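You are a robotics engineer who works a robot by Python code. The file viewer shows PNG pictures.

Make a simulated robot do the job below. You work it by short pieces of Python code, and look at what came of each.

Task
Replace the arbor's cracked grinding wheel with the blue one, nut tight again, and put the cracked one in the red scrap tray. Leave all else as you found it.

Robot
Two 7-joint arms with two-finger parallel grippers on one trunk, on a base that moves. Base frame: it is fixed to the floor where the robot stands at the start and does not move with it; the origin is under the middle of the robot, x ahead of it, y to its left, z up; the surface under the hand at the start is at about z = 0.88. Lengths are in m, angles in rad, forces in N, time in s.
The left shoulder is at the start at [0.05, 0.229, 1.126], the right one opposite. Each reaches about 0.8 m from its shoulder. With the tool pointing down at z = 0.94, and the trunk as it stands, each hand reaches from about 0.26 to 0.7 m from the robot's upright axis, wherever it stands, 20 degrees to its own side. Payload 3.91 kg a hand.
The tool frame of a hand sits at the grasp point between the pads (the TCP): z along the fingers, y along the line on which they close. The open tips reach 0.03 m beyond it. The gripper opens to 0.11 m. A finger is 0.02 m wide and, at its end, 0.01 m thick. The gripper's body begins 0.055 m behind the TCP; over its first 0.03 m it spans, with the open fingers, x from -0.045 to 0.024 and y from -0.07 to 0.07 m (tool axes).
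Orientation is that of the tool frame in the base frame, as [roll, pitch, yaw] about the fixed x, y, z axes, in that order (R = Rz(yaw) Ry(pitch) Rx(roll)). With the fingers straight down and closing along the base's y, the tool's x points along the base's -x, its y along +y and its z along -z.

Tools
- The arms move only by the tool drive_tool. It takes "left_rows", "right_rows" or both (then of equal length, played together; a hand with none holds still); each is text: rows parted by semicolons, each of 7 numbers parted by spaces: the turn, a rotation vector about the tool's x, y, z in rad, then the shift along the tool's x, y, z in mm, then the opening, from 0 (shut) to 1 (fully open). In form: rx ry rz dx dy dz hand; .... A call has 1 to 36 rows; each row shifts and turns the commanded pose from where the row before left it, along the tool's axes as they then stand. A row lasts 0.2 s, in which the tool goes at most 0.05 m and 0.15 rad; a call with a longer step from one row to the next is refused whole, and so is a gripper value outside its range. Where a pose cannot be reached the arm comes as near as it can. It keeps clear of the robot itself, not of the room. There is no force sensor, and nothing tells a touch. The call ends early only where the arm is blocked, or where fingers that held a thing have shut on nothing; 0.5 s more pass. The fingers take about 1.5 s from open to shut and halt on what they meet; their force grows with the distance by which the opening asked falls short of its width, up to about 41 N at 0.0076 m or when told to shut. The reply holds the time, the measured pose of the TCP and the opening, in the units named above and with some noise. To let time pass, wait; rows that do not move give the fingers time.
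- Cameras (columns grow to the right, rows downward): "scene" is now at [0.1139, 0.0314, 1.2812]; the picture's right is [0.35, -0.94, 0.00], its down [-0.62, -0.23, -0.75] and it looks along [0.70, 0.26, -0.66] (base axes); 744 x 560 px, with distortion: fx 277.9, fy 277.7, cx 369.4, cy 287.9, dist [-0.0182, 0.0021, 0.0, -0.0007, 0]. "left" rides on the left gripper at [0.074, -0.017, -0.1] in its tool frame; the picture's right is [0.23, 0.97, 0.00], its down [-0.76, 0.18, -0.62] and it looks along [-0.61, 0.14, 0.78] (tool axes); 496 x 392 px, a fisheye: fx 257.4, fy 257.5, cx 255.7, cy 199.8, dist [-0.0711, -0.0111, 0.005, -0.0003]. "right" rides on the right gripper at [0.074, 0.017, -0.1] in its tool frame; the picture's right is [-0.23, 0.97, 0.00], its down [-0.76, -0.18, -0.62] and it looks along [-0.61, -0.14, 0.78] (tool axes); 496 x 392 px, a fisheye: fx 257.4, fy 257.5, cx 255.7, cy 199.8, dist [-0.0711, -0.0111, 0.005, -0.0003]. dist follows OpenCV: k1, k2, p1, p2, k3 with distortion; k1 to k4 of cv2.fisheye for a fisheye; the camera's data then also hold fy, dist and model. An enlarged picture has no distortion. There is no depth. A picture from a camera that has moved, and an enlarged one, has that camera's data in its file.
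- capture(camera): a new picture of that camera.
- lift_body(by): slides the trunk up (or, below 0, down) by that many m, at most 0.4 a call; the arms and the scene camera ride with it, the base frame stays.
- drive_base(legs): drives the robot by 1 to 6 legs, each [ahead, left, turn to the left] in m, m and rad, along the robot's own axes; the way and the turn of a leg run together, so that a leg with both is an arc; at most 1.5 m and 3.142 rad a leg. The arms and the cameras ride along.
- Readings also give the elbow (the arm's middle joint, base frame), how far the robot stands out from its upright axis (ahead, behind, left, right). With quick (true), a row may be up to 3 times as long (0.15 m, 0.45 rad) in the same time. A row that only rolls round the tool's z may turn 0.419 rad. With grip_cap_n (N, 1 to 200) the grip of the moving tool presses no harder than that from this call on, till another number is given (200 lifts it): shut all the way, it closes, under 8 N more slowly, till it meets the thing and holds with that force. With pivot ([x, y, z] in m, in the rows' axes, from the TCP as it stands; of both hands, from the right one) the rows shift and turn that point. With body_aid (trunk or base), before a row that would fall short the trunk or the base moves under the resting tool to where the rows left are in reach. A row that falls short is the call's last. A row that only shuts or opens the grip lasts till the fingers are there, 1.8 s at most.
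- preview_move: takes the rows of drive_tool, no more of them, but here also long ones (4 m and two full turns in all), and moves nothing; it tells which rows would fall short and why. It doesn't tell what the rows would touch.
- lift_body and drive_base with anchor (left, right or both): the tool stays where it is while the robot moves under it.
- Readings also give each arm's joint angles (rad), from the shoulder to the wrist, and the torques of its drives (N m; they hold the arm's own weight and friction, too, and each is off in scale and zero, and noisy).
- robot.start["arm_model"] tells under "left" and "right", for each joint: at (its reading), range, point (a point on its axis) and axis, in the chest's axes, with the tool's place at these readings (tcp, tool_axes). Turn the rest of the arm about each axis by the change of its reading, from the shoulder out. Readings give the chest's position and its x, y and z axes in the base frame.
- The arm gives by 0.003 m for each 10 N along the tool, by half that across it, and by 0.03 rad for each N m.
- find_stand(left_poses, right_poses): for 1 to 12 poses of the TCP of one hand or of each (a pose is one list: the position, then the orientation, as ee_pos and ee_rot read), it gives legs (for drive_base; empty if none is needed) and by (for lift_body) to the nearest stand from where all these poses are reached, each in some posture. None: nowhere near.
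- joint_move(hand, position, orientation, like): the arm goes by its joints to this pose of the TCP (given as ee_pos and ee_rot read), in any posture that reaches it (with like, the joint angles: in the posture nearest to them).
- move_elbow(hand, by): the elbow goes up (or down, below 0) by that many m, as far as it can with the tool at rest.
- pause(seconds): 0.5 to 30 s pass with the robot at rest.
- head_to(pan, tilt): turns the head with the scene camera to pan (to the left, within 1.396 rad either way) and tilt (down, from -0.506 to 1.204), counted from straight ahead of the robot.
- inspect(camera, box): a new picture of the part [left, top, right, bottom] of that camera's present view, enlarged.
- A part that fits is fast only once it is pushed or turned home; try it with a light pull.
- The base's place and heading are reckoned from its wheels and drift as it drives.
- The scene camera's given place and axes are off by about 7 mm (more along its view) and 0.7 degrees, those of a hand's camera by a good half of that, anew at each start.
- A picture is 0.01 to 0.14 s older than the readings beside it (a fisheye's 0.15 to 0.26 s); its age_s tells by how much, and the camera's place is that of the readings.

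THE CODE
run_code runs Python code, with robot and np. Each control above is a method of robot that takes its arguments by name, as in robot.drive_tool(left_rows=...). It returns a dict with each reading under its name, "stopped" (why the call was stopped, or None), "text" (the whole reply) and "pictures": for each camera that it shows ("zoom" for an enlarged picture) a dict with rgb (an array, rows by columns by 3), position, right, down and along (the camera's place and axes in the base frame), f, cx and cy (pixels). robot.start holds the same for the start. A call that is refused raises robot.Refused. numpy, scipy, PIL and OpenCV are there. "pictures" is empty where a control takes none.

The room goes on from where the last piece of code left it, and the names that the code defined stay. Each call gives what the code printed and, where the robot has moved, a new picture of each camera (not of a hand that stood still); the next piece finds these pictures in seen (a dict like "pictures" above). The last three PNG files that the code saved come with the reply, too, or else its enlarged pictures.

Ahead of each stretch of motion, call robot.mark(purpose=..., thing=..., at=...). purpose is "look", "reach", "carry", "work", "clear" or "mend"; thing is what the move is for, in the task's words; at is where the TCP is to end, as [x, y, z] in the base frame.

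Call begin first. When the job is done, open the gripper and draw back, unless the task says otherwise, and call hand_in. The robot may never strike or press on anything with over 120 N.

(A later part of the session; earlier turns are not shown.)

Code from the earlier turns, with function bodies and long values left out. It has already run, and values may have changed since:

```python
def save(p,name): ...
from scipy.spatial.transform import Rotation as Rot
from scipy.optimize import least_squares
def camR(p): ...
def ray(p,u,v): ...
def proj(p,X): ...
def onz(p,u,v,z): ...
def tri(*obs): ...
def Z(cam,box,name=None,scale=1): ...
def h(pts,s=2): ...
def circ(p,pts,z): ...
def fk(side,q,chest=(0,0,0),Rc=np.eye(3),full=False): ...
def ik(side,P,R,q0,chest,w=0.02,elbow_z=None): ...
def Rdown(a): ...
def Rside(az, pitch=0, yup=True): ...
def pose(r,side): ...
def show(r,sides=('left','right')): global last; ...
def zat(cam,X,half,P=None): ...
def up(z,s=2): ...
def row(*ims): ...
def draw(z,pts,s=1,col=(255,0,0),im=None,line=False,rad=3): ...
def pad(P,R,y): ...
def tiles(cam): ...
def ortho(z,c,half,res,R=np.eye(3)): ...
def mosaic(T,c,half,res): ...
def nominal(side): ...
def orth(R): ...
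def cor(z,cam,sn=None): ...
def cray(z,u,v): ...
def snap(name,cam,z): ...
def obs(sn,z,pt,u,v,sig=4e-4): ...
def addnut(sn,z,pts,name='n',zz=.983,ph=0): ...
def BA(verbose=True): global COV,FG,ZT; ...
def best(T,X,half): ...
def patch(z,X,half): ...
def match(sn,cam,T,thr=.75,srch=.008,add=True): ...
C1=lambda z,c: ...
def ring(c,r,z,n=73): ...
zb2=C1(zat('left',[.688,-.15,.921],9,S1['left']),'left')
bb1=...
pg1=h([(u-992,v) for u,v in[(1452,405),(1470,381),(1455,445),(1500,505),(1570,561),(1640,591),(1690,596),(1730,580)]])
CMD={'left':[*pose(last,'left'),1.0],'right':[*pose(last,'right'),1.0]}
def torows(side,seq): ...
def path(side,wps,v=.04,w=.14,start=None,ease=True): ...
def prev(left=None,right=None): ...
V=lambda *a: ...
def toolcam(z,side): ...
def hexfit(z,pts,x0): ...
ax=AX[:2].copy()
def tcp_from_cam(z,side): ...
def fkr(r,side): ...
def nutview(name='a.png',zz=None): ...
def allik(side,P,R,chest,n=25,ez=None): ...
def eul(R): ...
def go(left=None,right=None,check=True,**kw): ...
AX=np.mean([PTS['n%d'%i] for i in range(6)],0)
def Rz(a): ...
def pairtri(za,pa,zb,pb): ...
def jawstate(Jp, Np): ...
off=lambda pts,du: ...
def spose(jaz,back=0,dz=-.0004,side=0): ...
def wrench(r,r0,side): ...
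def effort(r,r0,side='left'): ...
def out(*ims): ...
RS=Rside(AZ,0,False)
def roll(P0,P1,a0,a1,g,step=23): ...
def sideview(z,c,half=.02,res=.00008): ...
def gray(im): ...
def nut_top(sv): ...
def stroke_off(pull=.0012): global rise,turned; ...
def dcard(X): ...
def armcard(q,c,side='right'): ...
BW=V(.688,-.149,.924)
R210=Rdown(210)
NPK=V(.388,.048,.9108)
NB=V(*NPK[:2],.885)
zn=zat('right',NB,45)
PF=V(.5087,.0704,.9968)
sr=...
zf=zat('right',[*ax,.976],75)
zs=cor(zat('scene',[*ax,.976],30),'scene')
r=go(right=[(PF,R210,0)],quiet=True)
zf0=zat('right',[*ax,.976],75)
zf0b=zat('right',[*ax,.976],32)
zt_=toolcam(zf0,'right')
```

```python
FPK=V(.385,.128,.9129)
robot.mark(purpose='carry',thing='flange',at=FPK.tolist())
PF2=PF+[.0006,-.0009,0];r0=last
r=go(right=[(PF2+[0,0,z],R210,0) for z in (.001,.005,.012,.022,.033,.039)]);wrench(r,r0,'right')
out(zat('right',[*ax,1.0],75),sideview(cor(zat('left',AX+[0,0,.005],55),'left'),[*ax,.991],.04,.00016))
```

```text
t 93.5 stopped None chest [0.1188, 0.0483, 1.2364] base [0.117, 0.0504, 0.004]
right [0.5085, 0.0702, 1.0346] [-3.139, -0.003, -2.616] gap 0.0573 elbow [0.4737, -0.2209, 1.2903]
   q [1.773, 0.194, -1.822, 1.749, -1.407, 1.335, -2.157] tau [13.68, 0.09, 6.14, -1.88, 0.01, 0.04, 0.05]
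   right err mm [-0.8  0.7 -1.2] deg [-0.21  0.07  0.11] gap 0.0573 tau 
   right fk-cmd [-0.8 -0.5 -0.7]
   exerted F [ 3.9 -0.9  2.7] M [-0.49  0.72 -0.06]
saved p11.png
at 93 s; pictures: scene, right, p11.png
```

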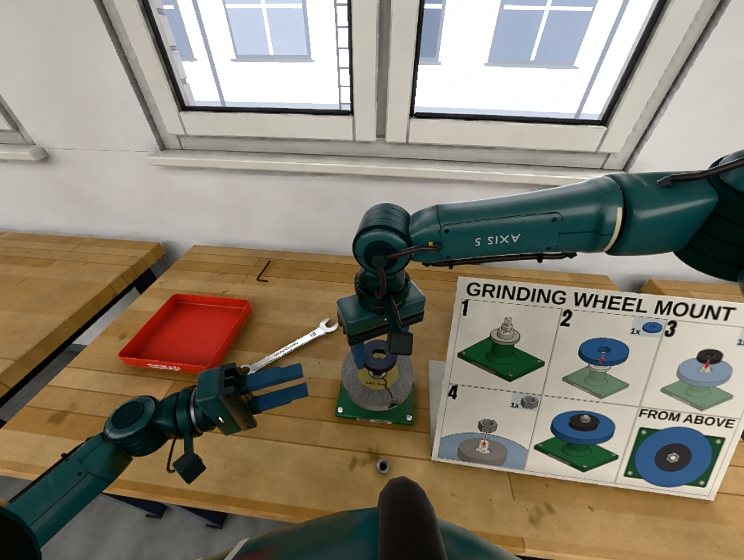

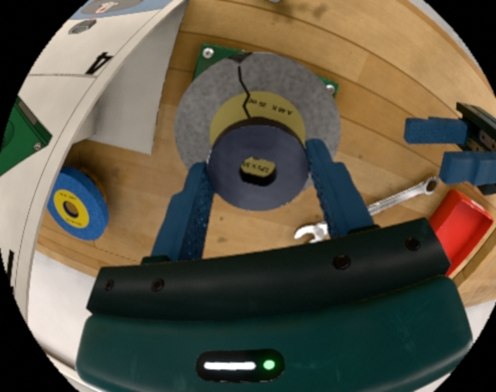

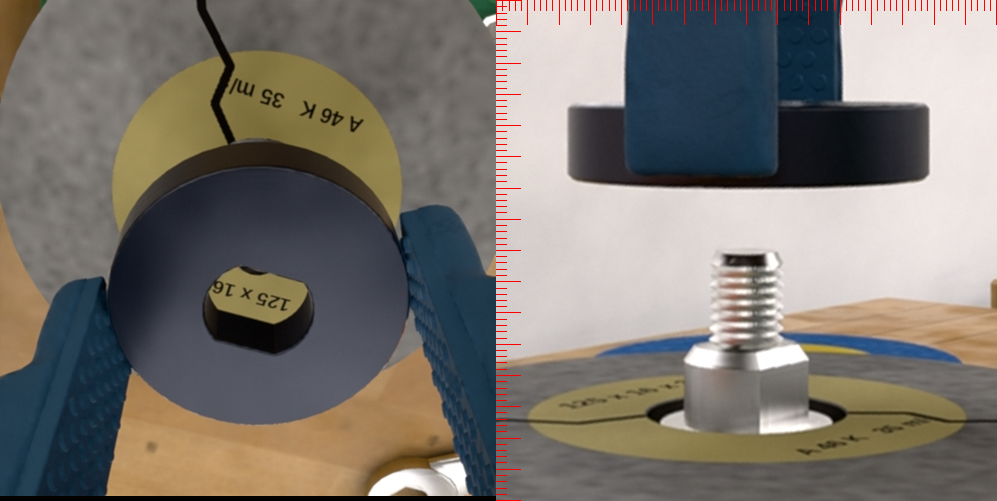

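```python
FPK=V(.385,.128,.9134)
sr=path('right',[(V(.42,.10,1.028),R210,0),(FPK+[0,0,.055],R210,0),(FPK+[0,0,.012],R210,0)],v=.035)
r=go(right=sr+[(FPK+[0,0,.004],R210,0),(FPK,R210,0),(FPK,R210,0)]);FPK_fk=fkr(r,'right')[0]
assert not r['stopped']
robot.mark(purpose='clear',thing='flange',at=(FPK+[0,0,.05]).tolist())
r=go(right=[(FPK,R210,.66)],quiet=True)
zf1=zat('right',[*FPK[:2],.892],75)
out(draw(toolcam(zf1,'right'),ring([0,0],.0285,.0208),line=True),zat('left',AX-[0,0,.03],70),zat('scene',CMD['left'][0]-.07*RS[:,2],70))
```

```text
t 95.8 stopped None chest [0.1187, 0.0484, 1.2363] base [0.117, 0.0504, 0.004]
right [0.384, 0.1281, 0.912] [-3.139, -0.003, -2.616] gap 0.0573 elbow [0.4756, -0.1265, 1.2303]
   q [1.588, -0.113, -2.023, 1.85, -1.682, 1.134, -1.684] tau [10.38, -0.88, 5.74, 0.07, -0.14, -0.12, 0.0]
   right err mm [-1.   0.1 -1.4] deg [-0.21  0.07  0.11] gap 0.0573 tau 
   right fk-cmd [-1.5 -0.7 -0.6]
t 96.4 stopped None chest [0.1187, 0.0484, 1.2363] base [0.117, 0.0504, 0.004]
   right err mm [-1.   0.3 -1.5] deg [-0.16 -0.02  0.11] gap 0.0721 tau [10.83, -0.38, 5.38, 0.41, 0.01, -0.03, -0.01]
   right fk-cmd [-1.2 -0.4 -0.6]
saved p12.png
at 96 s; pictures: scene, right, p12.png
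```

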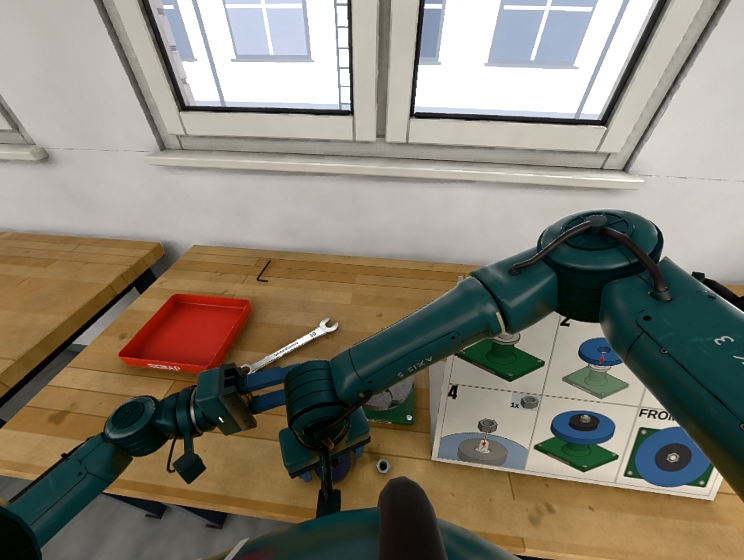

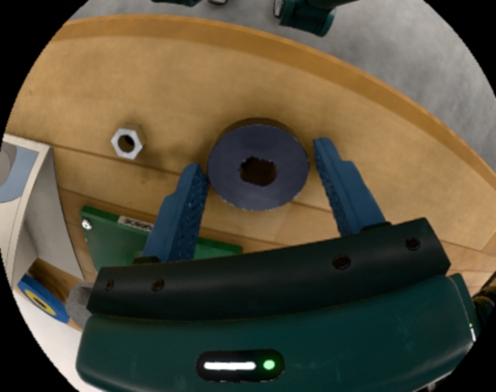

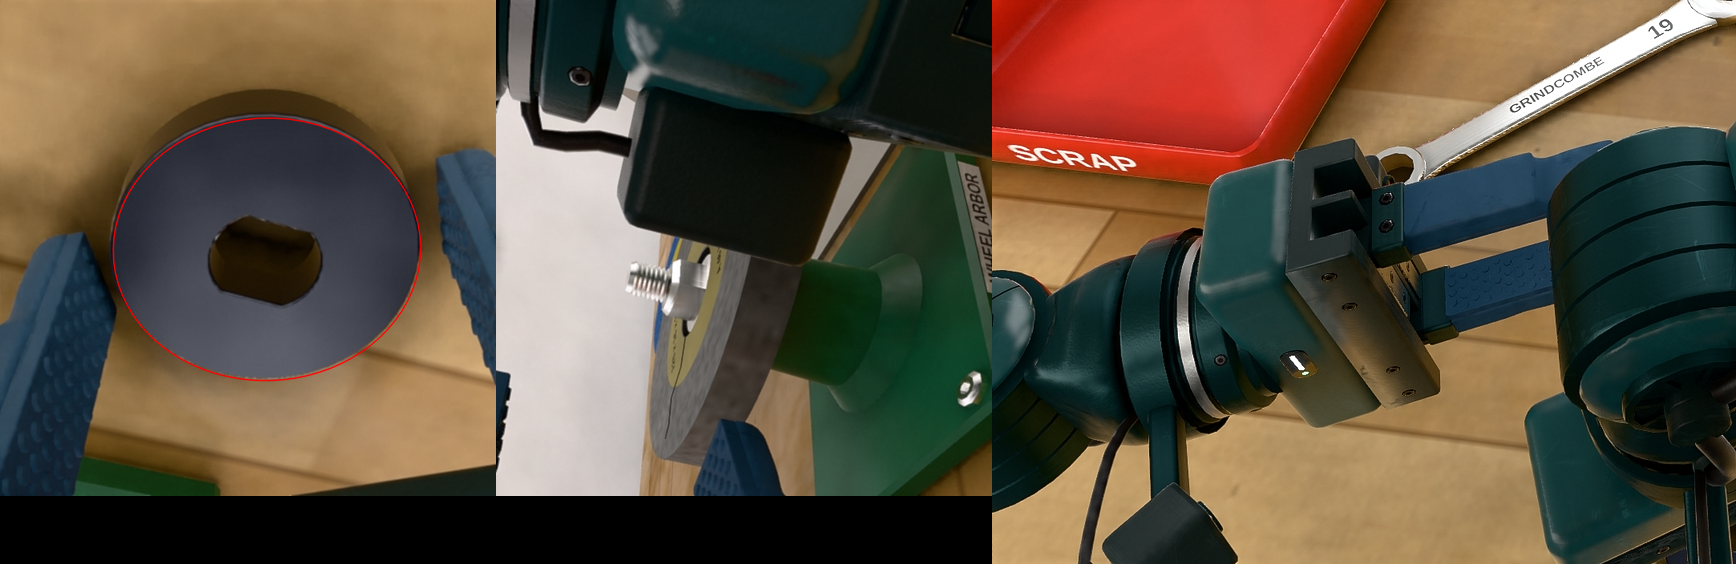

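```python
def boxpts(lo,hi,n=4):
    return np.array([[x,y,z] for x in np.linspace(lo[0],hi[0],n) for y in np.linspace(lo[1],hi[1],n) for z in np.linspace(lo[2],hi[2],n)])
def handpts(side,P,R,g):
    s=1 if side=='right' else -1;w=g*.055+.014
    B=np.vstack([boxpts((-.01,-w,-.055),(.01,w,.03)),boxpts((-.026,-.062,-.125),(.026,.062,-.055),5),boxpts((-.046,-.022,-.11),(0,.022,-.06),3),boxpts((.055,s*.017-.025,-.145),(.112,s*.017+.025,-.085),3),boxpts((-.04,-.04,-.23),(.04,.04,-.125),3)])
    return P+B@R.T
def clear_card(side,seq): return round(min(dcard(X) for P,R,g in seq for X in handpts(side,P,R,g)),3)
R90=Rdown(90);HB=V(.725,-.149,1.005)
sr=path('right',[(FPK+[0,0,.05],R210,.66),(V(.40,.11,1.07),Rdown(198),.62),(V(.53,.085,1.11),Rdown(150),.56),(V(.66,.03,1.10),Rdown(110),.52),(V(.72,-.10,1.06),Rdown(92),.52),(HB,R90,.52)],v=.045)
PC=V(.5087,.0704,.9572)-.064*RS[:,2]
sl=[tuple(CMD['left'])]*8+path('left',[(PC-.05*RS[:,2]+[0,0,.002],RS,.38),(PC-.034*RS[:,2],RS,.36)],v=.02)
print(clear_card('right',sr),len(sr),len(sl))
from scipy.spatial.distance import cdist
print([round(cdist(handpts('right',*a),handpts('left',*sl[min(i,len(sl)-1)])).min(),3) for i,a in enumerate(sr)])
assert clear_card('right',sr)>.03
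robot.mark(purpose='reach',thing='cracked grinding wheel',at=PC.tolist())
r=go(left=sl,right=sr+[sr[-1]]*3)
print(armcard(r['right_joint angles'],np.array(r['chest position'])))
zl=zat('left',PC+.01*RS[:,2],75)
zt_=toolcam(zl,'left');im=up(zt_,1).copy()
for yy in(-.008,.008): draw(zt_,[[.0625*np.sin(t),yy,.098-.0625*np.cos(t)] for t in np.linspace(-1.3,1.8,40)],im=im,line=True)
zb3=zat('right',BW,75)
out(im,draw(cor(zb3,'right'),ring(BW,.0625,.924),line=True),zat('scene',PC,40))
```

```text
0.043 21 13
[np.float64(0.035), np.float64(0.034), np.float64(0.056), np.float64(0.059), np.float64(0.046), np.float64(0.038), np.float64(0.044), np.float64(0.056), np.float64(0.077), np.float64(0.103), np.float64(0.125), np.float64(0.135), np.float64(0.146), np.float64(0.162), np.float64(0.181), np.float64(0.21), np.float64(0.243), np.float64(0.276), np.float64(0.298), np.float64(0.302), np.float64(0.303)]
t 101.3 stopped None chest [0.1192, 0.0489, 1.2363] base [0.117, 0.0504, 0.004]
left [0.4687, 0.1589, 0.9557] [-1.567, 0.0, -2.706] gap 0.039 elbow [0.1137, 0.4499, 0.9819]
   q [-0.29, 0.6, -0.248, 2.009, 2.091, -0.702, -0.058] tau [4.2, 3.47, 2.47, 3.98, 0.93, -0.08, 0.02]
right [0.7256, -0.1485, 1.0043] [3.139, -0.001, 1.575] gap 0.0584 elbow [0.4599, -0.2807, 1.2584]
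   q [1.674, 0.391, -1.969, 0.969, -1.283, 1.33, -1.047] tau [17.11, -0.3, 4.48, -1.95, -0.06, -0.08, 0.04]
   left err mm [ 1.4 -0.3 -1.5] deg [-0.2  -0.09 -0.04] gap 0.039 tau 
   right err mm [ 0.6  0.5 -0.7] deg [ 0.06 -0.15  0.24] gap 0.0584 tau 
   left fk-cmd [ 0.9 -0.5 -2. ]
   right fk-cmd [ 1.4 -0.5 -1. ]
(np.float64(0.147), np.float64(0.091))
saved p13.png
at 101 s; pictures: scene, right, left, p13.png
```

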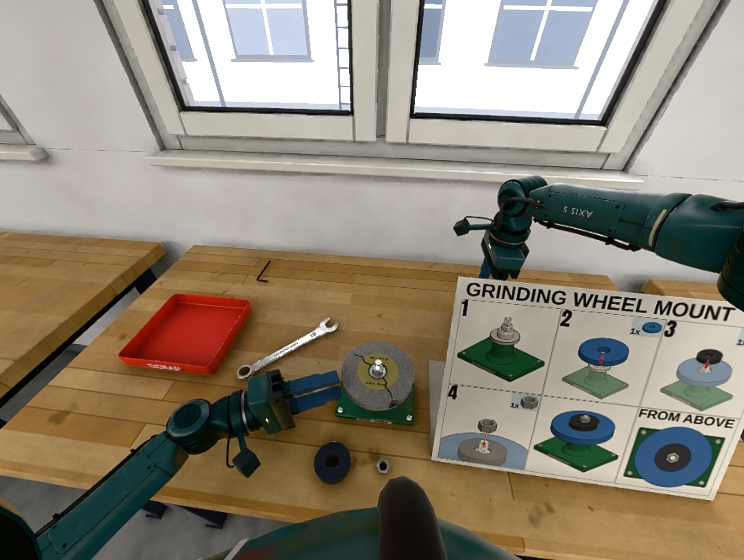

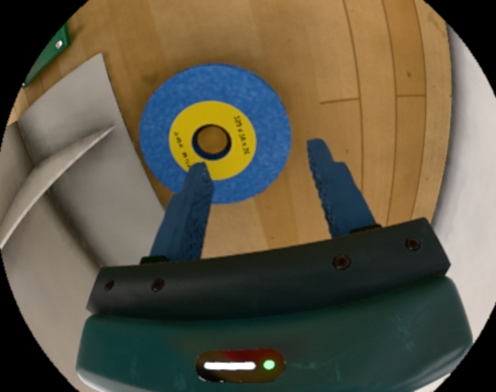

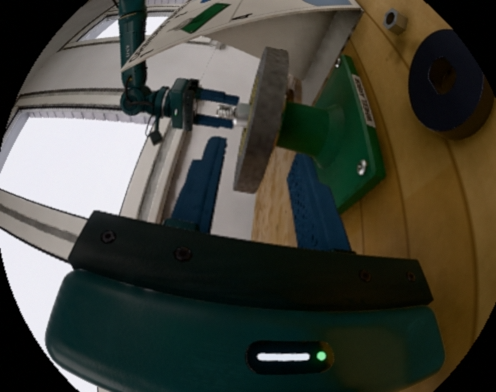

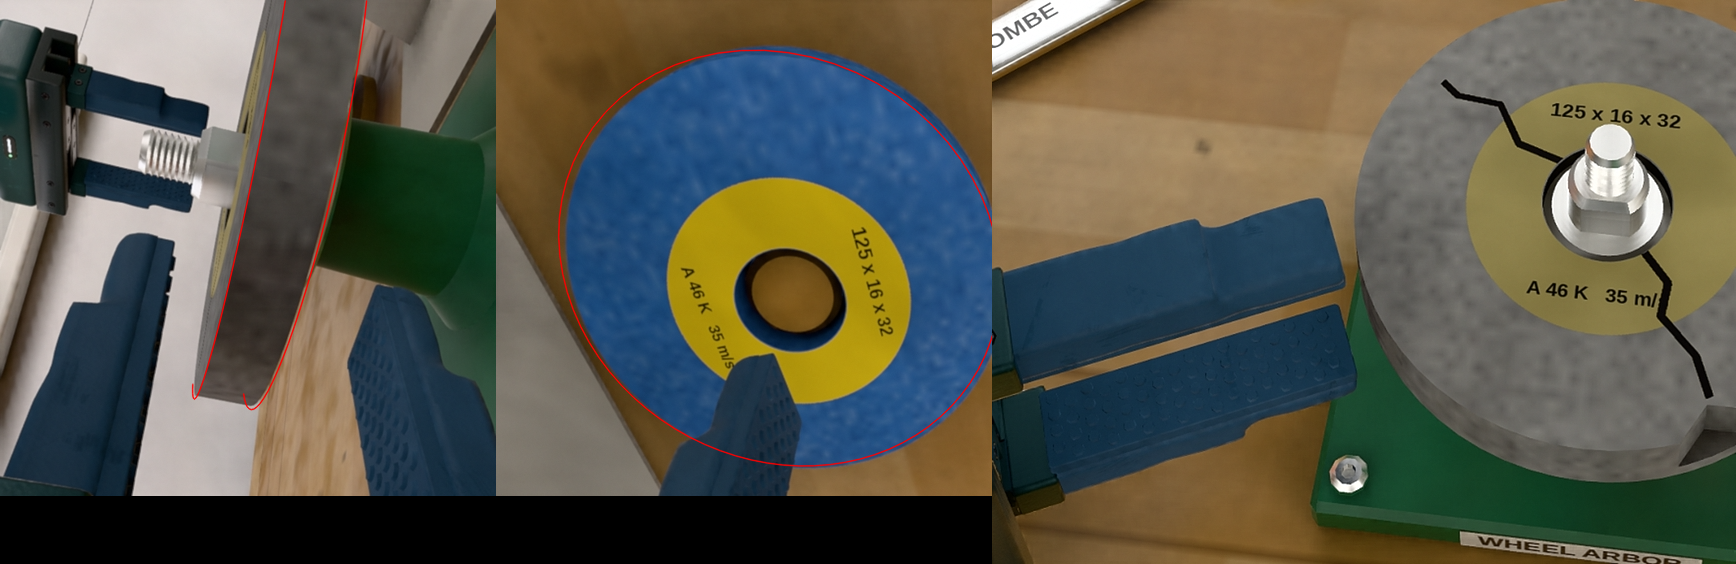

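```python
sl=path('left',[(PC,RS,.27)],v=.018)
r=go(left=sl+[(PC,RS,0)]);r0=r;WH_fk=fkr(r,'left')[0]
assert .0135<r['left_finger_gap']<.017
zc0=zat('left',PC+.03*RS[:,2],75);zsc0=zat('scene',AX-[0,0,.02],18)
robot.mark(purpose='carry',thing='cracked grinding wheel',at=[.55,.495,.96])
r=go(left=[(PC+[0,0,z],RS,0) for z in (.002,.006,.012,.018)]);wrench(r,r0,'left')
out(zc0,zat('left',PC+.03*RS[:,2]+[0,0,.018],75),zat('scene',AX-[0,0,.02],18))
```

```text
t 103.3 stopped None chest [0.1193, 0.049, 1.2363] base [0.117, 0.0504, 0.004]
left [0.4821, 0.1281, 0.9561] [-1.573, -0.003, -2.705] gap 0.0159 elbow [0.1349, 0.4371, 0.9731]
   q [-0.192, 0.564, -0.354, 1.991, 1.997, -0.628, 0.017] tau [6.52, 3.17, 2.66, 4.9, 1.3, 0.03, 0.09]
   left err mm [ 0.4 -0.3 -1.1] deg [0.04 0.21 0.01] gap 0.0159 tau 
   left fk-cmd [ 1.9 -0.3 -0.9]
t 104.5 stopped None chest [0.1195, 0.049, 1.2363] base [0.117, 0.0504, 0.004]
left [0.4813, 0.1277, 0.9755] [-1.576, -0.002, -2.706] gap 0.0159 elbow [0.14, 0.4492, 0.9771]
   q [-0.178, 0.606, -0.365, 2.054, 1.963, -0.586, 0.101] tau [6.13, 2.14, 3.37, 5.17, 1.72, 0.08, -0.03]
   left err mm [-0.4 -0.7  0.3] deg [ 0.22  0.23 -0.04] gap 0.0159 tau 
   left fk-cmd [ 0.7 -1.3  0. ]
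   exerted F [-1.2  3.1 -0.9] M [-0.98 -0.59 -0.07]
saved p14.png
at 105 s; pictures: scene, left, p14.png
```

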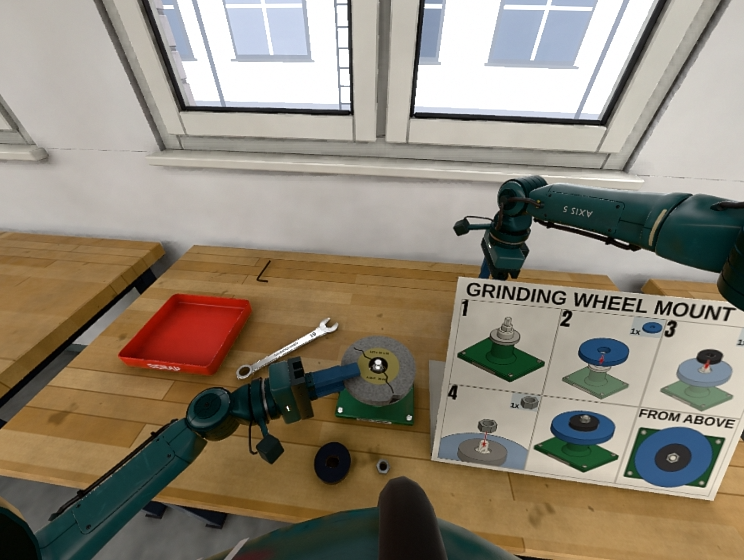

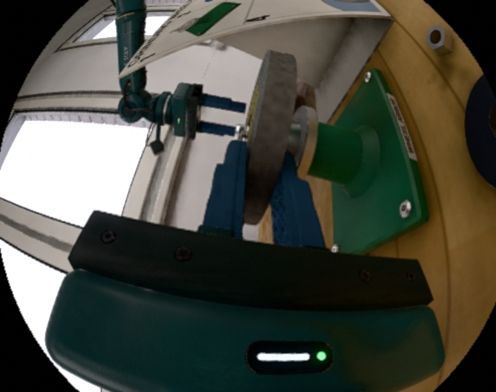

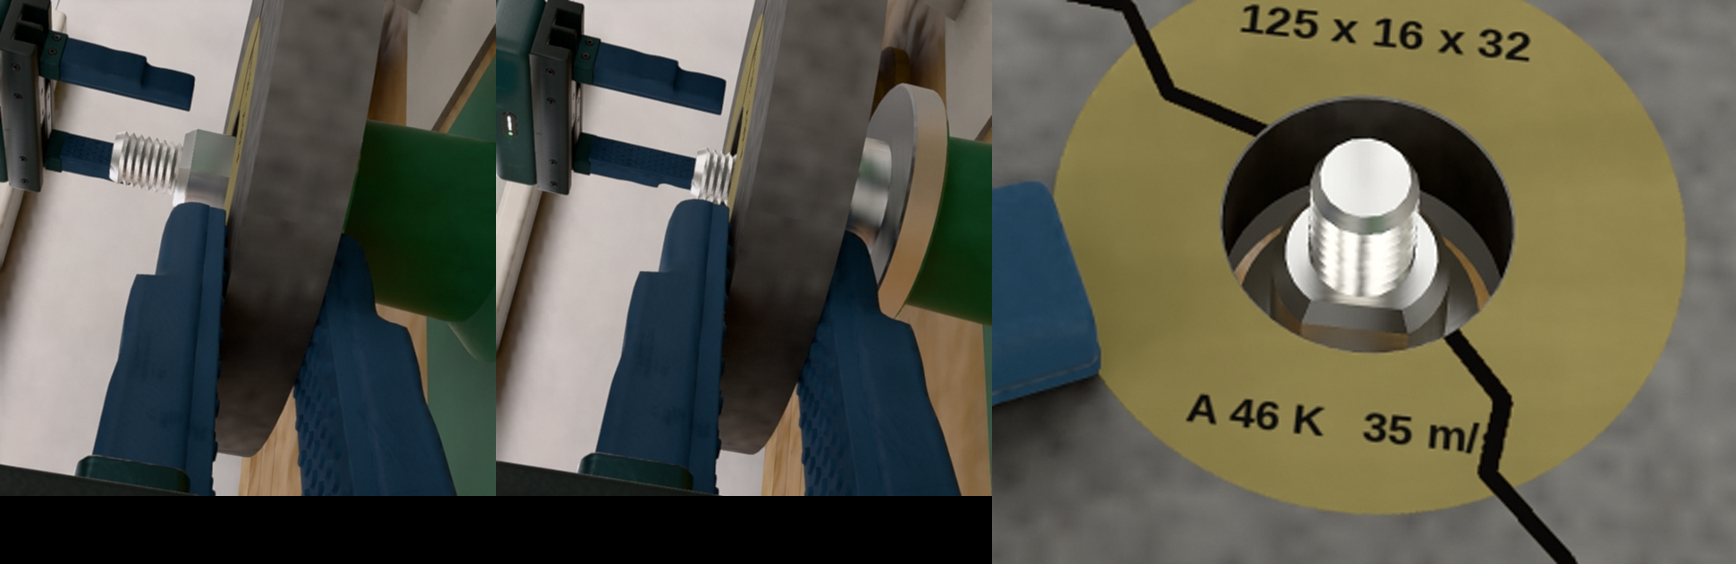

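```python
TA=-46;U=Rz(TA)@V(1,0,0);WC=V(.609,.485,.883);E=WC+.0625*U
def tpose(th,X,pt,g): R=Rside(TA,th,False);return X-R@np.array(pt),R,g
td=tpose(30,E+[0,0,.001],(0,.008,.1265),0)
sl=path('left',[(PC+[0,0,.056],RS,0),(V(.49,.22,1.04),Rside(-60,6,False),0),(V(.56,.47,1.035),Rside(-48,26,False),0),(td[0]+[0,0,.02],td[1],0)],v=.04)
sl=[(PC+[0,0,.03],RS,0),(PC+[0,0,.05],RS,0)]+path('left',[(PC+[0,.02,.072],RS,0),(V(.49,.22,1.04),Rside(-60,6,False),0),(V(.56,.47,1.035),Rside(-48,26,False),0),(td[0]+[0,0,.02],td[1],0)],v=.04,start=(PC+[0,0,.05],RS,0))
wp=np.array([[.0625*np.sin(t),.008,.064+.0625*np.cos(t)] for t in np.linspace(0,2*np.pi,24)])
for P_,R_,g_ in sl:
    W=P_+wp@R_.T;print(P_.round(3),W[np.argmin(W[:,2])].round(3),W.min(0).round(3),W.max(0).round(3))
sl+=[(td[0]+[0,0,z],td[1],0) for z in (.008,.003)]
prev(left=sl)
q,e=ik('left',td[0],td[1],np.array(last['left_joint angles']),np.array(last['chest position']));print(q,e)
```

```text
[0.482 0.128 0.987] [0.535 0.014 0.979] [0.446 0.008 0.979] [0.571 0.133 0.979]
[0.482 0.128 1.007] [0.535 0.014 0.999] [0.446 0.008 0.999] [0.571 0.133 0.999]
[0.482 0.139 1.022] [0.535 0.025 1.014] [0.446 0.019 1.014] [0.571 0.144 1.014]
[0.483 0.173 1.036] [0.54  0.061 1.023] [0.45  0.054 1.023] [0.575 0.179 1.027]
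[0.488 0.21  1.04 ] [0.55  0.101 1.02 ] [0.457 0.093 1.02 ] [0.582 0.217 1.032]
[0.495 0.247 1.04 ] [0.559 0.141 1.014] [0.465 0.132 1.014] [0.589 0.255 1.032]
[0.503 0.283 1.04 ] [0.569 0.18  1.008] [0.474 0.17  1.008] [0.598 0.293 1.032]
[0.512 0.32  1.039] [0.58  0.219 1.002] [0.484 0.208 1.002] [0.607 0.331 1.031]
[0.522 0.356 1.039] [0.592 0.259 0.996] [0.495 0.247 0.996] [0.618 0.368 1.031]
[0.533 0.391 1.038] [0.604 0.298 0.99 ] [0.507 0.285 0.99 ] [0.629 0.406 1.03 ]
[0.545 0.427 1.037] [0.617 0.338 0.983] [0.52  0.323 0.983] [0.641 0.443 1.029]
[0.557 0.462 1.035] [0.631 0.379 0.975] [0.533 0.362 0.975] [0.653 0.48  1.027]
[0.568 0.491 1.019] [0.642 0.412 0.953] [0.545 0.394 0.953] [0.663 0.511 1.011]
[0.576 0.509 0.987] [0.649 0.432 0.918] [0.553 0.413 0.918] [0.671 0.53  0.979]
[0.579 0.516 0.974] [0.652 0.44  0.904] [0.556 0.421 0.904] [0.673 0.537 0.966]
17 rows: every row is in reach
[-0.0799  1.1234  0.0234  1.3618  2.1862 -1.0076  0.165 ] 0.0002262977249604424
at 105 s; pictures: scene
```

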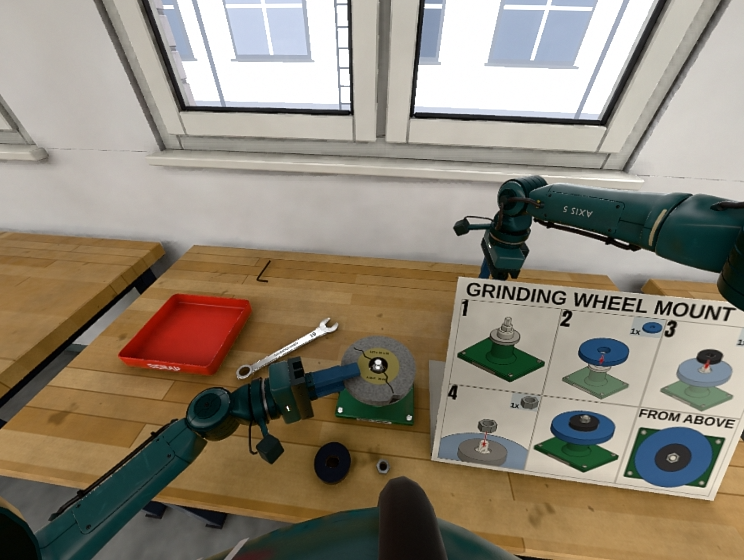

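```python
sl[1]=(PC+[0,0,.053],RS,0);sl[2]=(PC+[0,.008,.069],RS,0)
r=go(left=sl+[sl[-1]]);r0=r
def wheelpts(P,R,y): return [P+R@V(.0625*np.sin(t),y,.064+.0625*np.cos(t)) for t in np.linspace(0,2*np.pi,60)]
Pf,Rf=fkr(r,'left');z=cor(zat('scene',WC+[0,0,.02],60),'scene')
sa=zat('scene',AX-[0,0,.025],22)
out(draw(z,wheelpts(Pf,Rf,-.008),line=True),zat('left',E-.03*U,80),sa)
```

```text
t 108.2 stopped None chest [0.1195, 0.0492, 1.2358] base [0.117, 0.0504, 0.004]
left [0.5777, 0.5162, 0.9563] [-2.095, 0.002, -2.375] gap 0.0159 elbow [0.1774, 0.5584, 1.1063]
   q [-0.082, 1.15, 0.002, 1.368, 2.222, -0.99, 0.155] tau [8.93, 12.53, 7.66, 2.39, 2.11, 0.22, 0.02]
   left err mm [-1.4  0.2 -0.9] deg [ 0.1  -0.06 -0.08] gap 0.0159 tau 
   left fk-cmd [-0.5  0.9 -0. ]
saved p15.png
at 108 s; pictures: scene, left, p15.png
```

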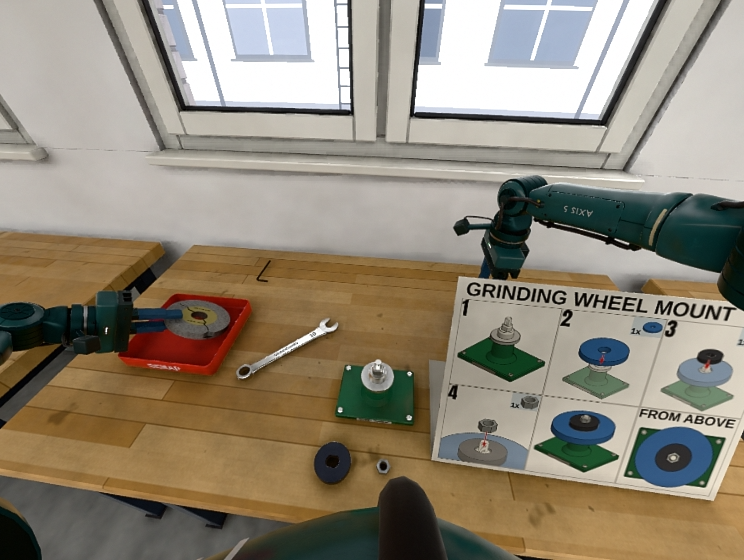

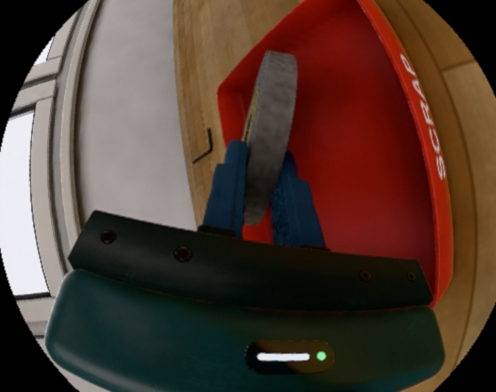

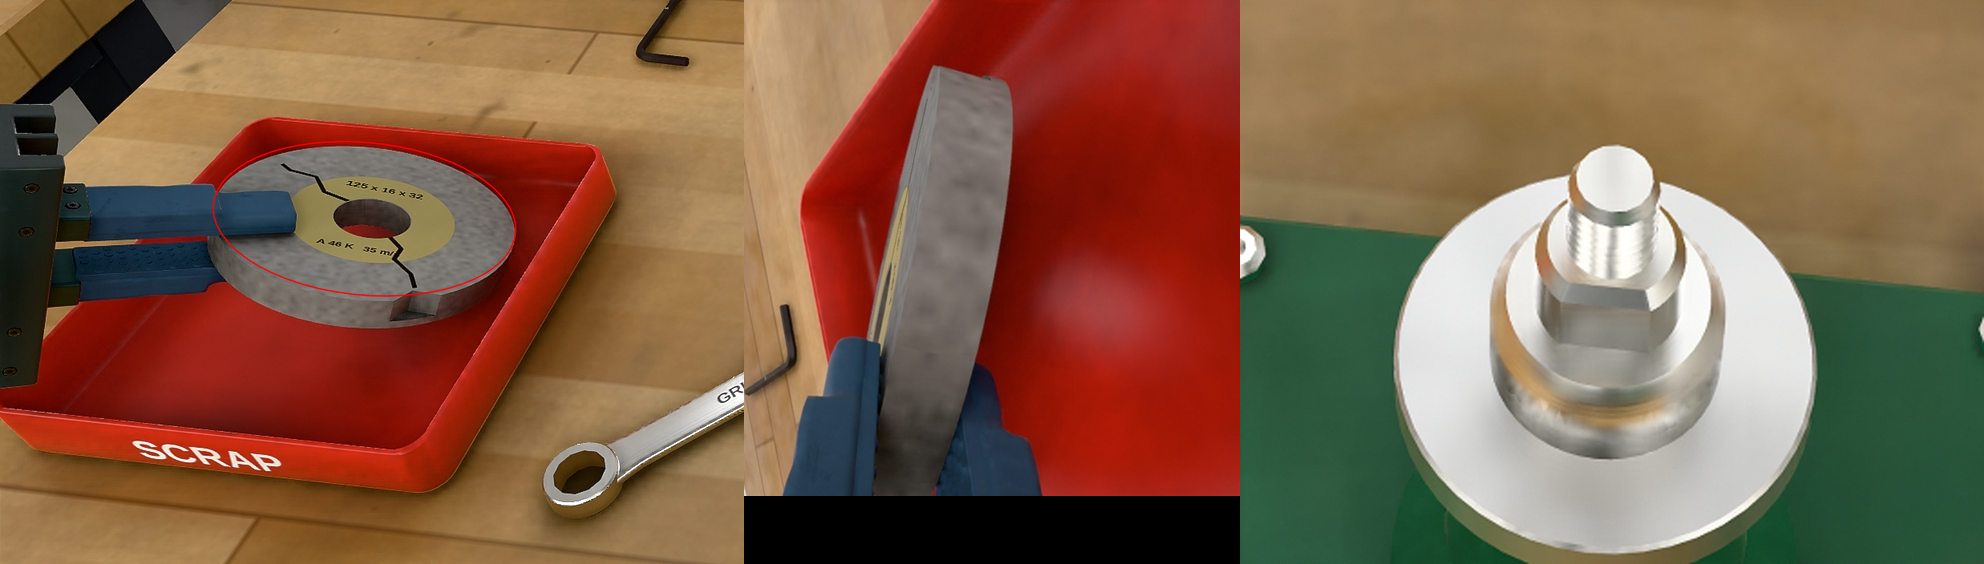

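```python
r=go(left=[(td[0]+[0,0,-.0012],td[1],0)]*2);wrench(r,r0,'left')
def Npt(al): return E+.125*(-np.cos(np.radians(al))*U+np.sin(np.radians(al))*V(0,0,1))
ph2=[]
for al,th,gap in ((29.3,30,.017),(28.5,30.5,.024),(26,32,.034),(23,34,.044),(20,36.5,.054),(17,39,.063),(15,41,.070),(14,42,.072)):
    ph2.append(tpose(th,Npt(al),(0,gap/2,.0015),gap/.11))
def trayclear(P,R,g):
    w=g*.055;B=np.vstack([boxpts((-.01,w,.01),(.01,w+.01,.03),3),boxpts((-.01,w,-.055),(.01,w+.015,.01),6)]);F=P+B@R.T
    Hh=handpts('left',P,R,g)[64:]
    rim=np.array([[.507,y,.915] for y in np.linspace(.396,.593,80)]+[[x,.593,.915] for x in np.linspace(.507,.693,80)])
    return round(F[:,2].min(),4),round(cdist(F,rim).min(),3),round(Hh[:,2].min(),3)
print([trayclear(*p) for p in ph2])
r=go(left=ph2)
z=cor(zat('scene',WC+[0,0,.02],60),'scene')
out(z,zat('left',Npt(14)+.02*U,80))
```

```text
t 109.0 stopped None chest [0.1193, 0.0492, 1.2358] base [0.117, 0.0504, 0.004]
left [0.5772, 0.5163, 0.9532] [-2.084, 0.002, -2.371] gap 0.0159 elbow [0.1767, 0.5603, 1.1008]
   q [-0.082, 1.138, 0.003, 1.361, 2.222, -0.991, 0.143] tau [8.28, 11.6, 6.02, 1.96, 1.23, 0.02, -0.04]
   left err mm [-1.9  0.3  0.2] deg [-0.35 -0.5   0.15] gap 0.0159 tau 
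   left fk-cmd [-1.   0.7  0.6]
   exerted F [ 8.1  1.2 -5.1] M [ 0.04  0.87 -1.18]
[(np.float64(0.9213), np.float64(0.049), np.float64(0.926)), (np.float64(0.9196), np.float64(0.048), np.float64(0.928)), (np.float64(0.9142), np.float64(0.044), np.float64(0.93)), (np.float64(0.9076), np.float64(0.04), np.float64(0.93)), (np.float64(0.9008), np.float64(0.036), np.float64(0.931)), (np.float64(0.8938), np.float64(0.032), np.float64(0.931)), (np.float64(0.8891), np.float64(0.03), np.float64(0.932)), (np.float64(0.8867), np.float64(0.029), np.float64(0.932))]
t 110.9 stopped None chest [0.1193, 0.0492, 1.2358] base [0.117, 0.0504, 0.004]
left [0.5828, 0.5098, 0.9393] [-2.303, -0.003, -2.372] gap 0.0703 elbow [0.1915, 0.568, 1.1262]
   q [0.056, 1.218, -0.194, 1.414, 2.023, -0.953, 0.36] tau [9.3, 12.27, 6.53, 1.91, 1.14, 0.21, 0.05]
   left err mm [-1.3 -1.  -1.7] deg [-0.15  0.09  0.09] gap 0.0703 tau 
   left fk-cmd [-1.1 -0.9 -2. ]
saved p16.png
at 111 s; pictures: scene, left, p16.png
```

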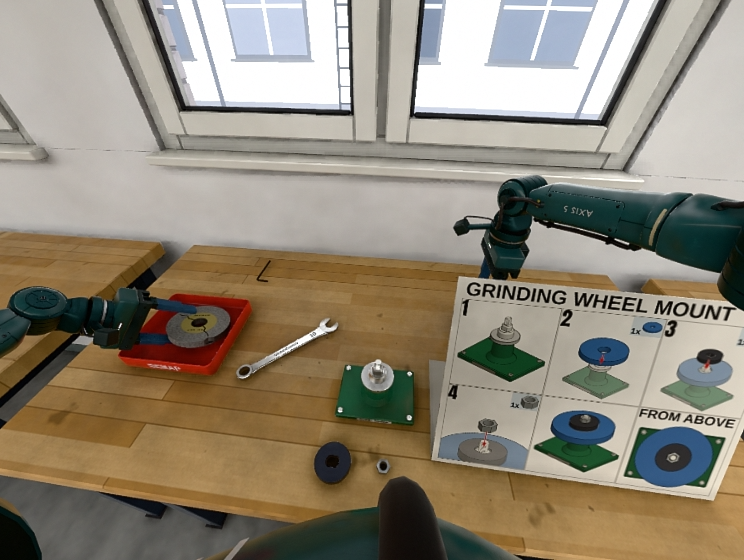

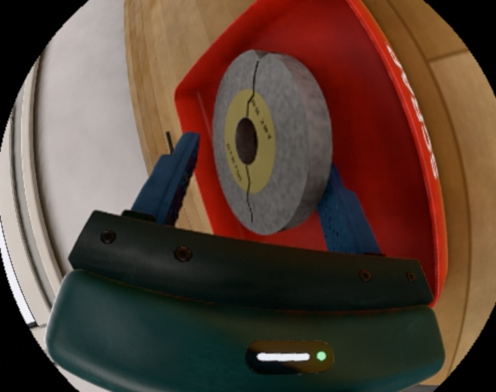

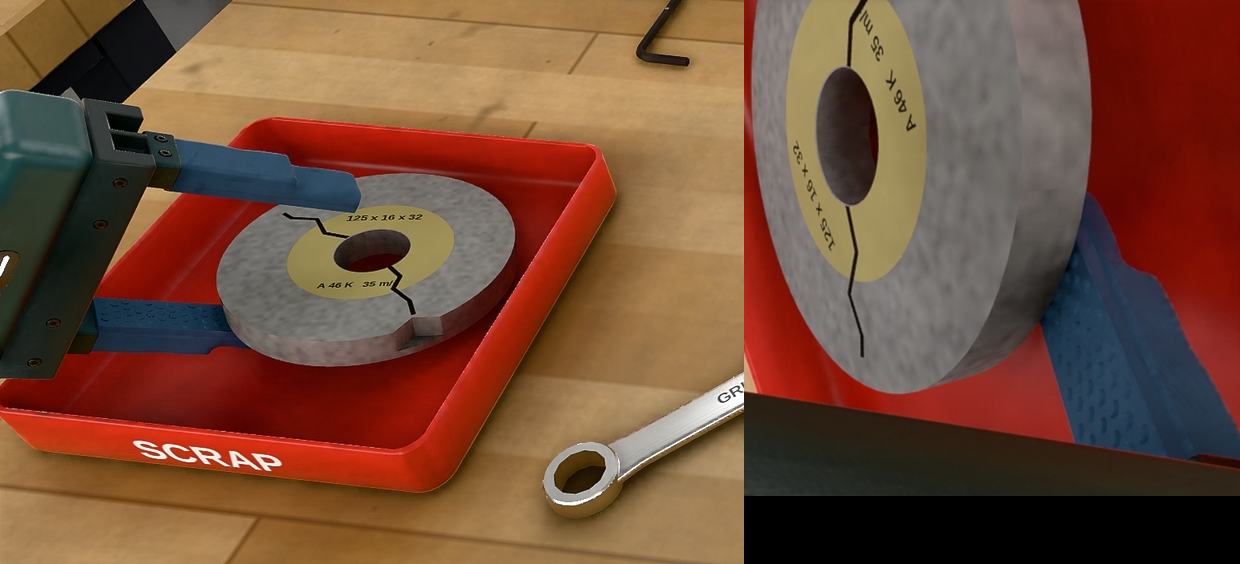

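```python
tip=CMD['left'][0]+CMD['left'][1]@V(0,.046,.03);s0=(tip-WC)@U;print(s0,tip)
ph3=[]
for s_,th in zip(np.r_[np.linspace(s0,-.066,6)[1:],-.069,-.072,-.075,-.079],(45,48,51,54,56,57,58,58,58)):
    ph3.append(tpose(th,WC+s_*U+[0,0,.003],(0,.046,.03),.072/.11))
print([trayclear(*p) for p in ph3])
robot.mark(purpose='clear',thing='cracked grinding wheel',at=ph3[-1][0].tolist())
r=go(left=ph3+[ph3[-1]])
z=cor(zat('scene',WC+[0,0,.02],60),'scene')
zb3=zat('right',BW,85);zb4=zat('right',BW,28)
out(draw(z,ring(WC,.0625,.899),line=True),zat('left',Npt(3)+.0*U,70))
```

```text
-0.04429864432198239 [0.5782 0.5169 0.8867]
[(np.float64(0.886), np.float64(0.03), np.float64(0.935)), (np.float64(0.886), np.float64(0.03), np.float64(0.938)), (np.float64(0.886), np.float64(0.03), np.float64(0.942)), (np.float64(0.886), np.float64(0.03), np.float64(0.945)), (np.float64(0.886), np.float64(0.029), np.float64(0.948)), (np.float64(0.886), np.float64(0.027), np.float64(0.949)), (np.float64(0.886), np.float64(0.026), np.float64(0.95)), (np.float64(0.886), np.float64(0.024), np.float64(0.95)), (np.float64(0.886), np.float64(0.021), np.float64(0.95))]
t 113.0 stopped None chest [0.1191, 0.0491, 1.2358] base [0.117, 0.0504, 0.004]
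left [0.5705, 0.5238, 0.9359] [-2.589, -0.002, -2.371] gap 0.0732 elbow [0.2094, 0.5753, 1.1496]
   q [0.209, 1.297, -0.36, 1.468, 1.772, -1.051, 0.606] tau [8.8, 11.51, 6.24, 1.25, 0.61, 0.25, -0.05]
   left err mm [ 0.3 -1.4  0.1] deg [0.16 0.32 0.15] gap 0.0732 tau 
   left fk-cmd [-0.8 -1.4 -0.4]
saved p17.png
at 113 s; pictures: scene, left, p17.png
```

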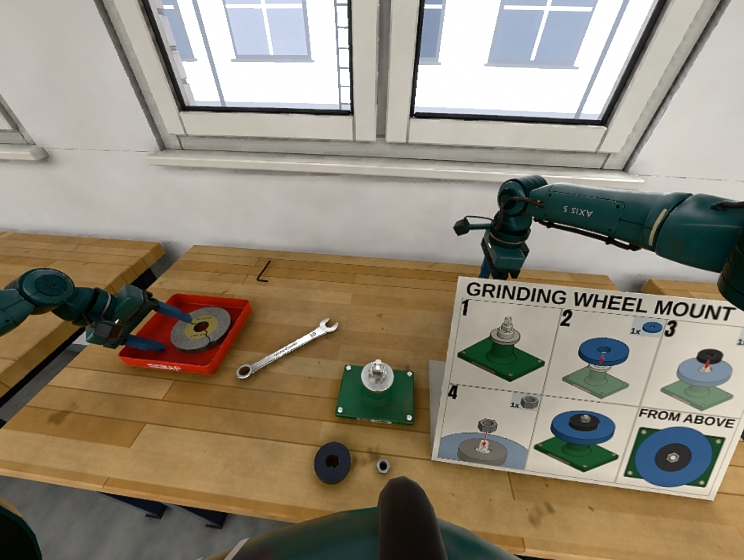

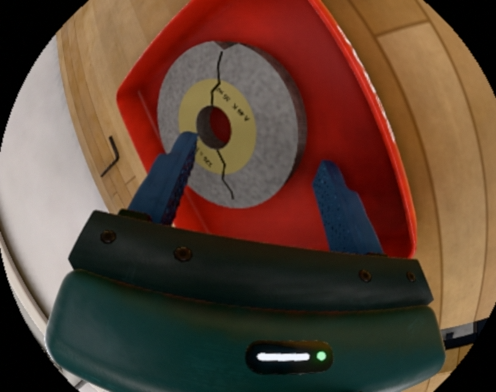

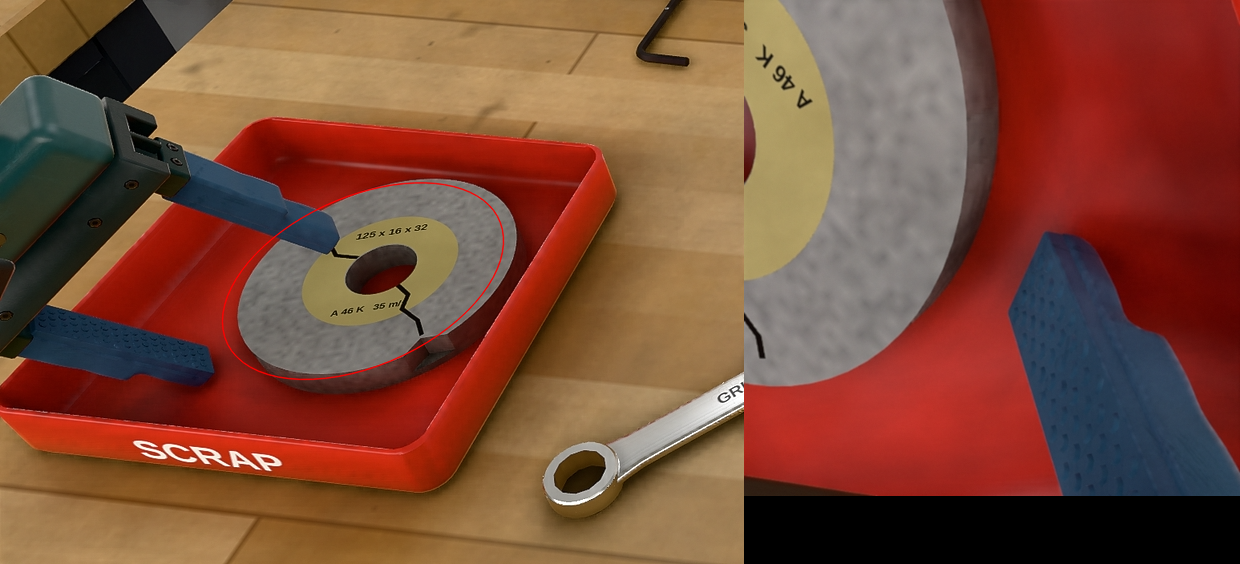

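```python
from scipy.ndimage import map_coordinates, gaussian_filter1d
def edgefit(z,c0,rad,feat,sign,R=np.eye(3),w=.004,n=120,free='xyz',tilt=False,ang=None,it=3):
    """fit a circle (plane normal R[:,2]) to radial edges of feat(rgb); sign=+1 where feat rises outward"""
    F=feat(z['rgb'].astype(float));c=np.array(c0,float);tl=np.zeros(2);H,W=F.shape
    for k in range(it):
        Rr=R@Rot.from_rotvec([*tl,0]).as_matrix();pts=[];ww=w/(1+k)
        for t in (np.linspace(0,2*np.pi,n,endpoint=False) if ang is None else np.radians(np.linspace(*ang,n))):
            rr=np.linspace(rad-ww,rad+ww,81);uv=proj(z,c+np.outer(rr,Rr@[np.cos(t),np.sin(t),0]))
            if uv.min()<1 or uv[:,0].max()>W-2 or uv[:,1].max()>H-2: continue
            g=sign*gaussian_filter1d(map_coordinates(F,uv[:,::-1].T,order=1),2,order=1);i=np.argmax(g)
            if 2<i<78: pts.append((g[i],*uv[i]))
        pts=np.array(pts);pts=pts[pts[:,0]>.35*np.median(pts[:,0])][:,1:]
        D=np.array([ray(z,*p)[1] for p in pts]);o=z['position']
        def un(x):
            cc=c+R@[x[0],x[1],x[2] if 'z' in free else 0];return cc,(rad+x[3] if 'r' in free else rad),(tl+x[4:] if tilt else tl)
        def f(x):
            cc,r_,t_=un(x);nn=R@Rot.from_rotvec([*t_,0]).as_matrix()[:,2];X=o+D*(((cc-o)@nn)/(D@nn))[:,None]
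            return np.r_[(np.linalg.norm(X-cc,axis=1)-r_)*1e3,x*1e-2]
        s=least_squares(f,np.zeros(6),loss='cauchy',f_scale=.3/(1+k),x_scale=1e-3);c,rad,tl=un(s.x)
    e=np.abs(s.fun[:-6]);print('  circle',(c*1e3).round(2),'r',round(rad*1e3,2),'tilt',np.degrees(tl).round(2),'n',len(e),'inl',(e<.2).sum(),'med',np.median(e).round(3));return c,rad
blue=lambda a:(a[...,2]-a[...,0])/(a.sum(2)+30)
yel=lambda a:a[...,0]+a[...,1]-2*a[...,2]
red=lambda a:a[...,0]
t3,t4=toolcam(zb3,'right'),toolcam(zb4,'right')
c0=R90.T@(BW-HB);print(c0)
cw,_=edgefit(t3,c0,.0625,blue,-1)
cl,rl=edgefit(t3,cw,.0355,yel,-1,free='xyr')
cb,rb=edgefit(t4,cw,.0162,yel,1,free='xyr',w=.002)
print('wheel top, base frame',HB+R90@cw, fkr(last,'right')[0]+fkr(last,'right')[1]@cw)
cp,rp=edgefit(t4,cw+[0,0,.005],.012,red,-1,free='xyr',w=.002)
cp2,rp=edgefit(t4,cw+[0,0,.008],.012,red,-1,free='xyr',w=.003)
im=draw(t4,ring(cb,rb,cb[2]),s=2,line=True);draw(t4,ring(cp2,rp,cp2[2]),s=2,im=im,line=True,col=(0,255,0))
out(draw(t3,ring(cw,.0625,cw[2]),s=2,line=True),im)
# peg depth from two views (left camera earlier, right camera now)
for dz in (.003,.005,.007,.009):
    a=circ(zb2,pg1,.924-dz)[0][:2]-circ(zb2,bb1,.924)[0][:2]
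    o=t4['position'];b=R90@(o+(cp-o)*(cb[2]+dz-o[2])/(cp[2]-o[2])-cb)
    print(dz,(a*1e3).round(1),(b[:2]*1e3).round(1))
```

```text
[-0.    -0.037  0.081]
  circle [ -0.83 -37.36  81.12] r 62.5 tilt [0. 0.] n 99 inl 76 med 0.077
  circle [ -1.06 -37.54  81.12] r 35.12 tilt [0. 0.] n 107 inl 106 med 0.04
  circle [ -1.07 -37.37  81.12] r 16.44 tilt [0. 0.] n 120 inl 120 med 0.018
wheel top, base frame [ 0.6876 -0.1498  0.9239] [ 0.689  -0.1497  0.9234]
  circle [ -1.07 -37.36  86.12] r 12.05 tilt [0. 0.] n 120 inl 120 med 0.019
  circle [ -2.3  -38.21  89.12] r 12.24 tilt [0. 0.] n 120 inl 120 med 0.023
saved p18.png
0.003 [-1.2  2.3] [0.6 0.8]
0.005 [ 0.2 -0.1] [0. 0.]
0.007 [ 1.6 -2.5] [-0.6 -0.8]
0.009 [ 3.  -4.9] [-1.1 -1.6]
at 113 s; pictures: p18.png
```

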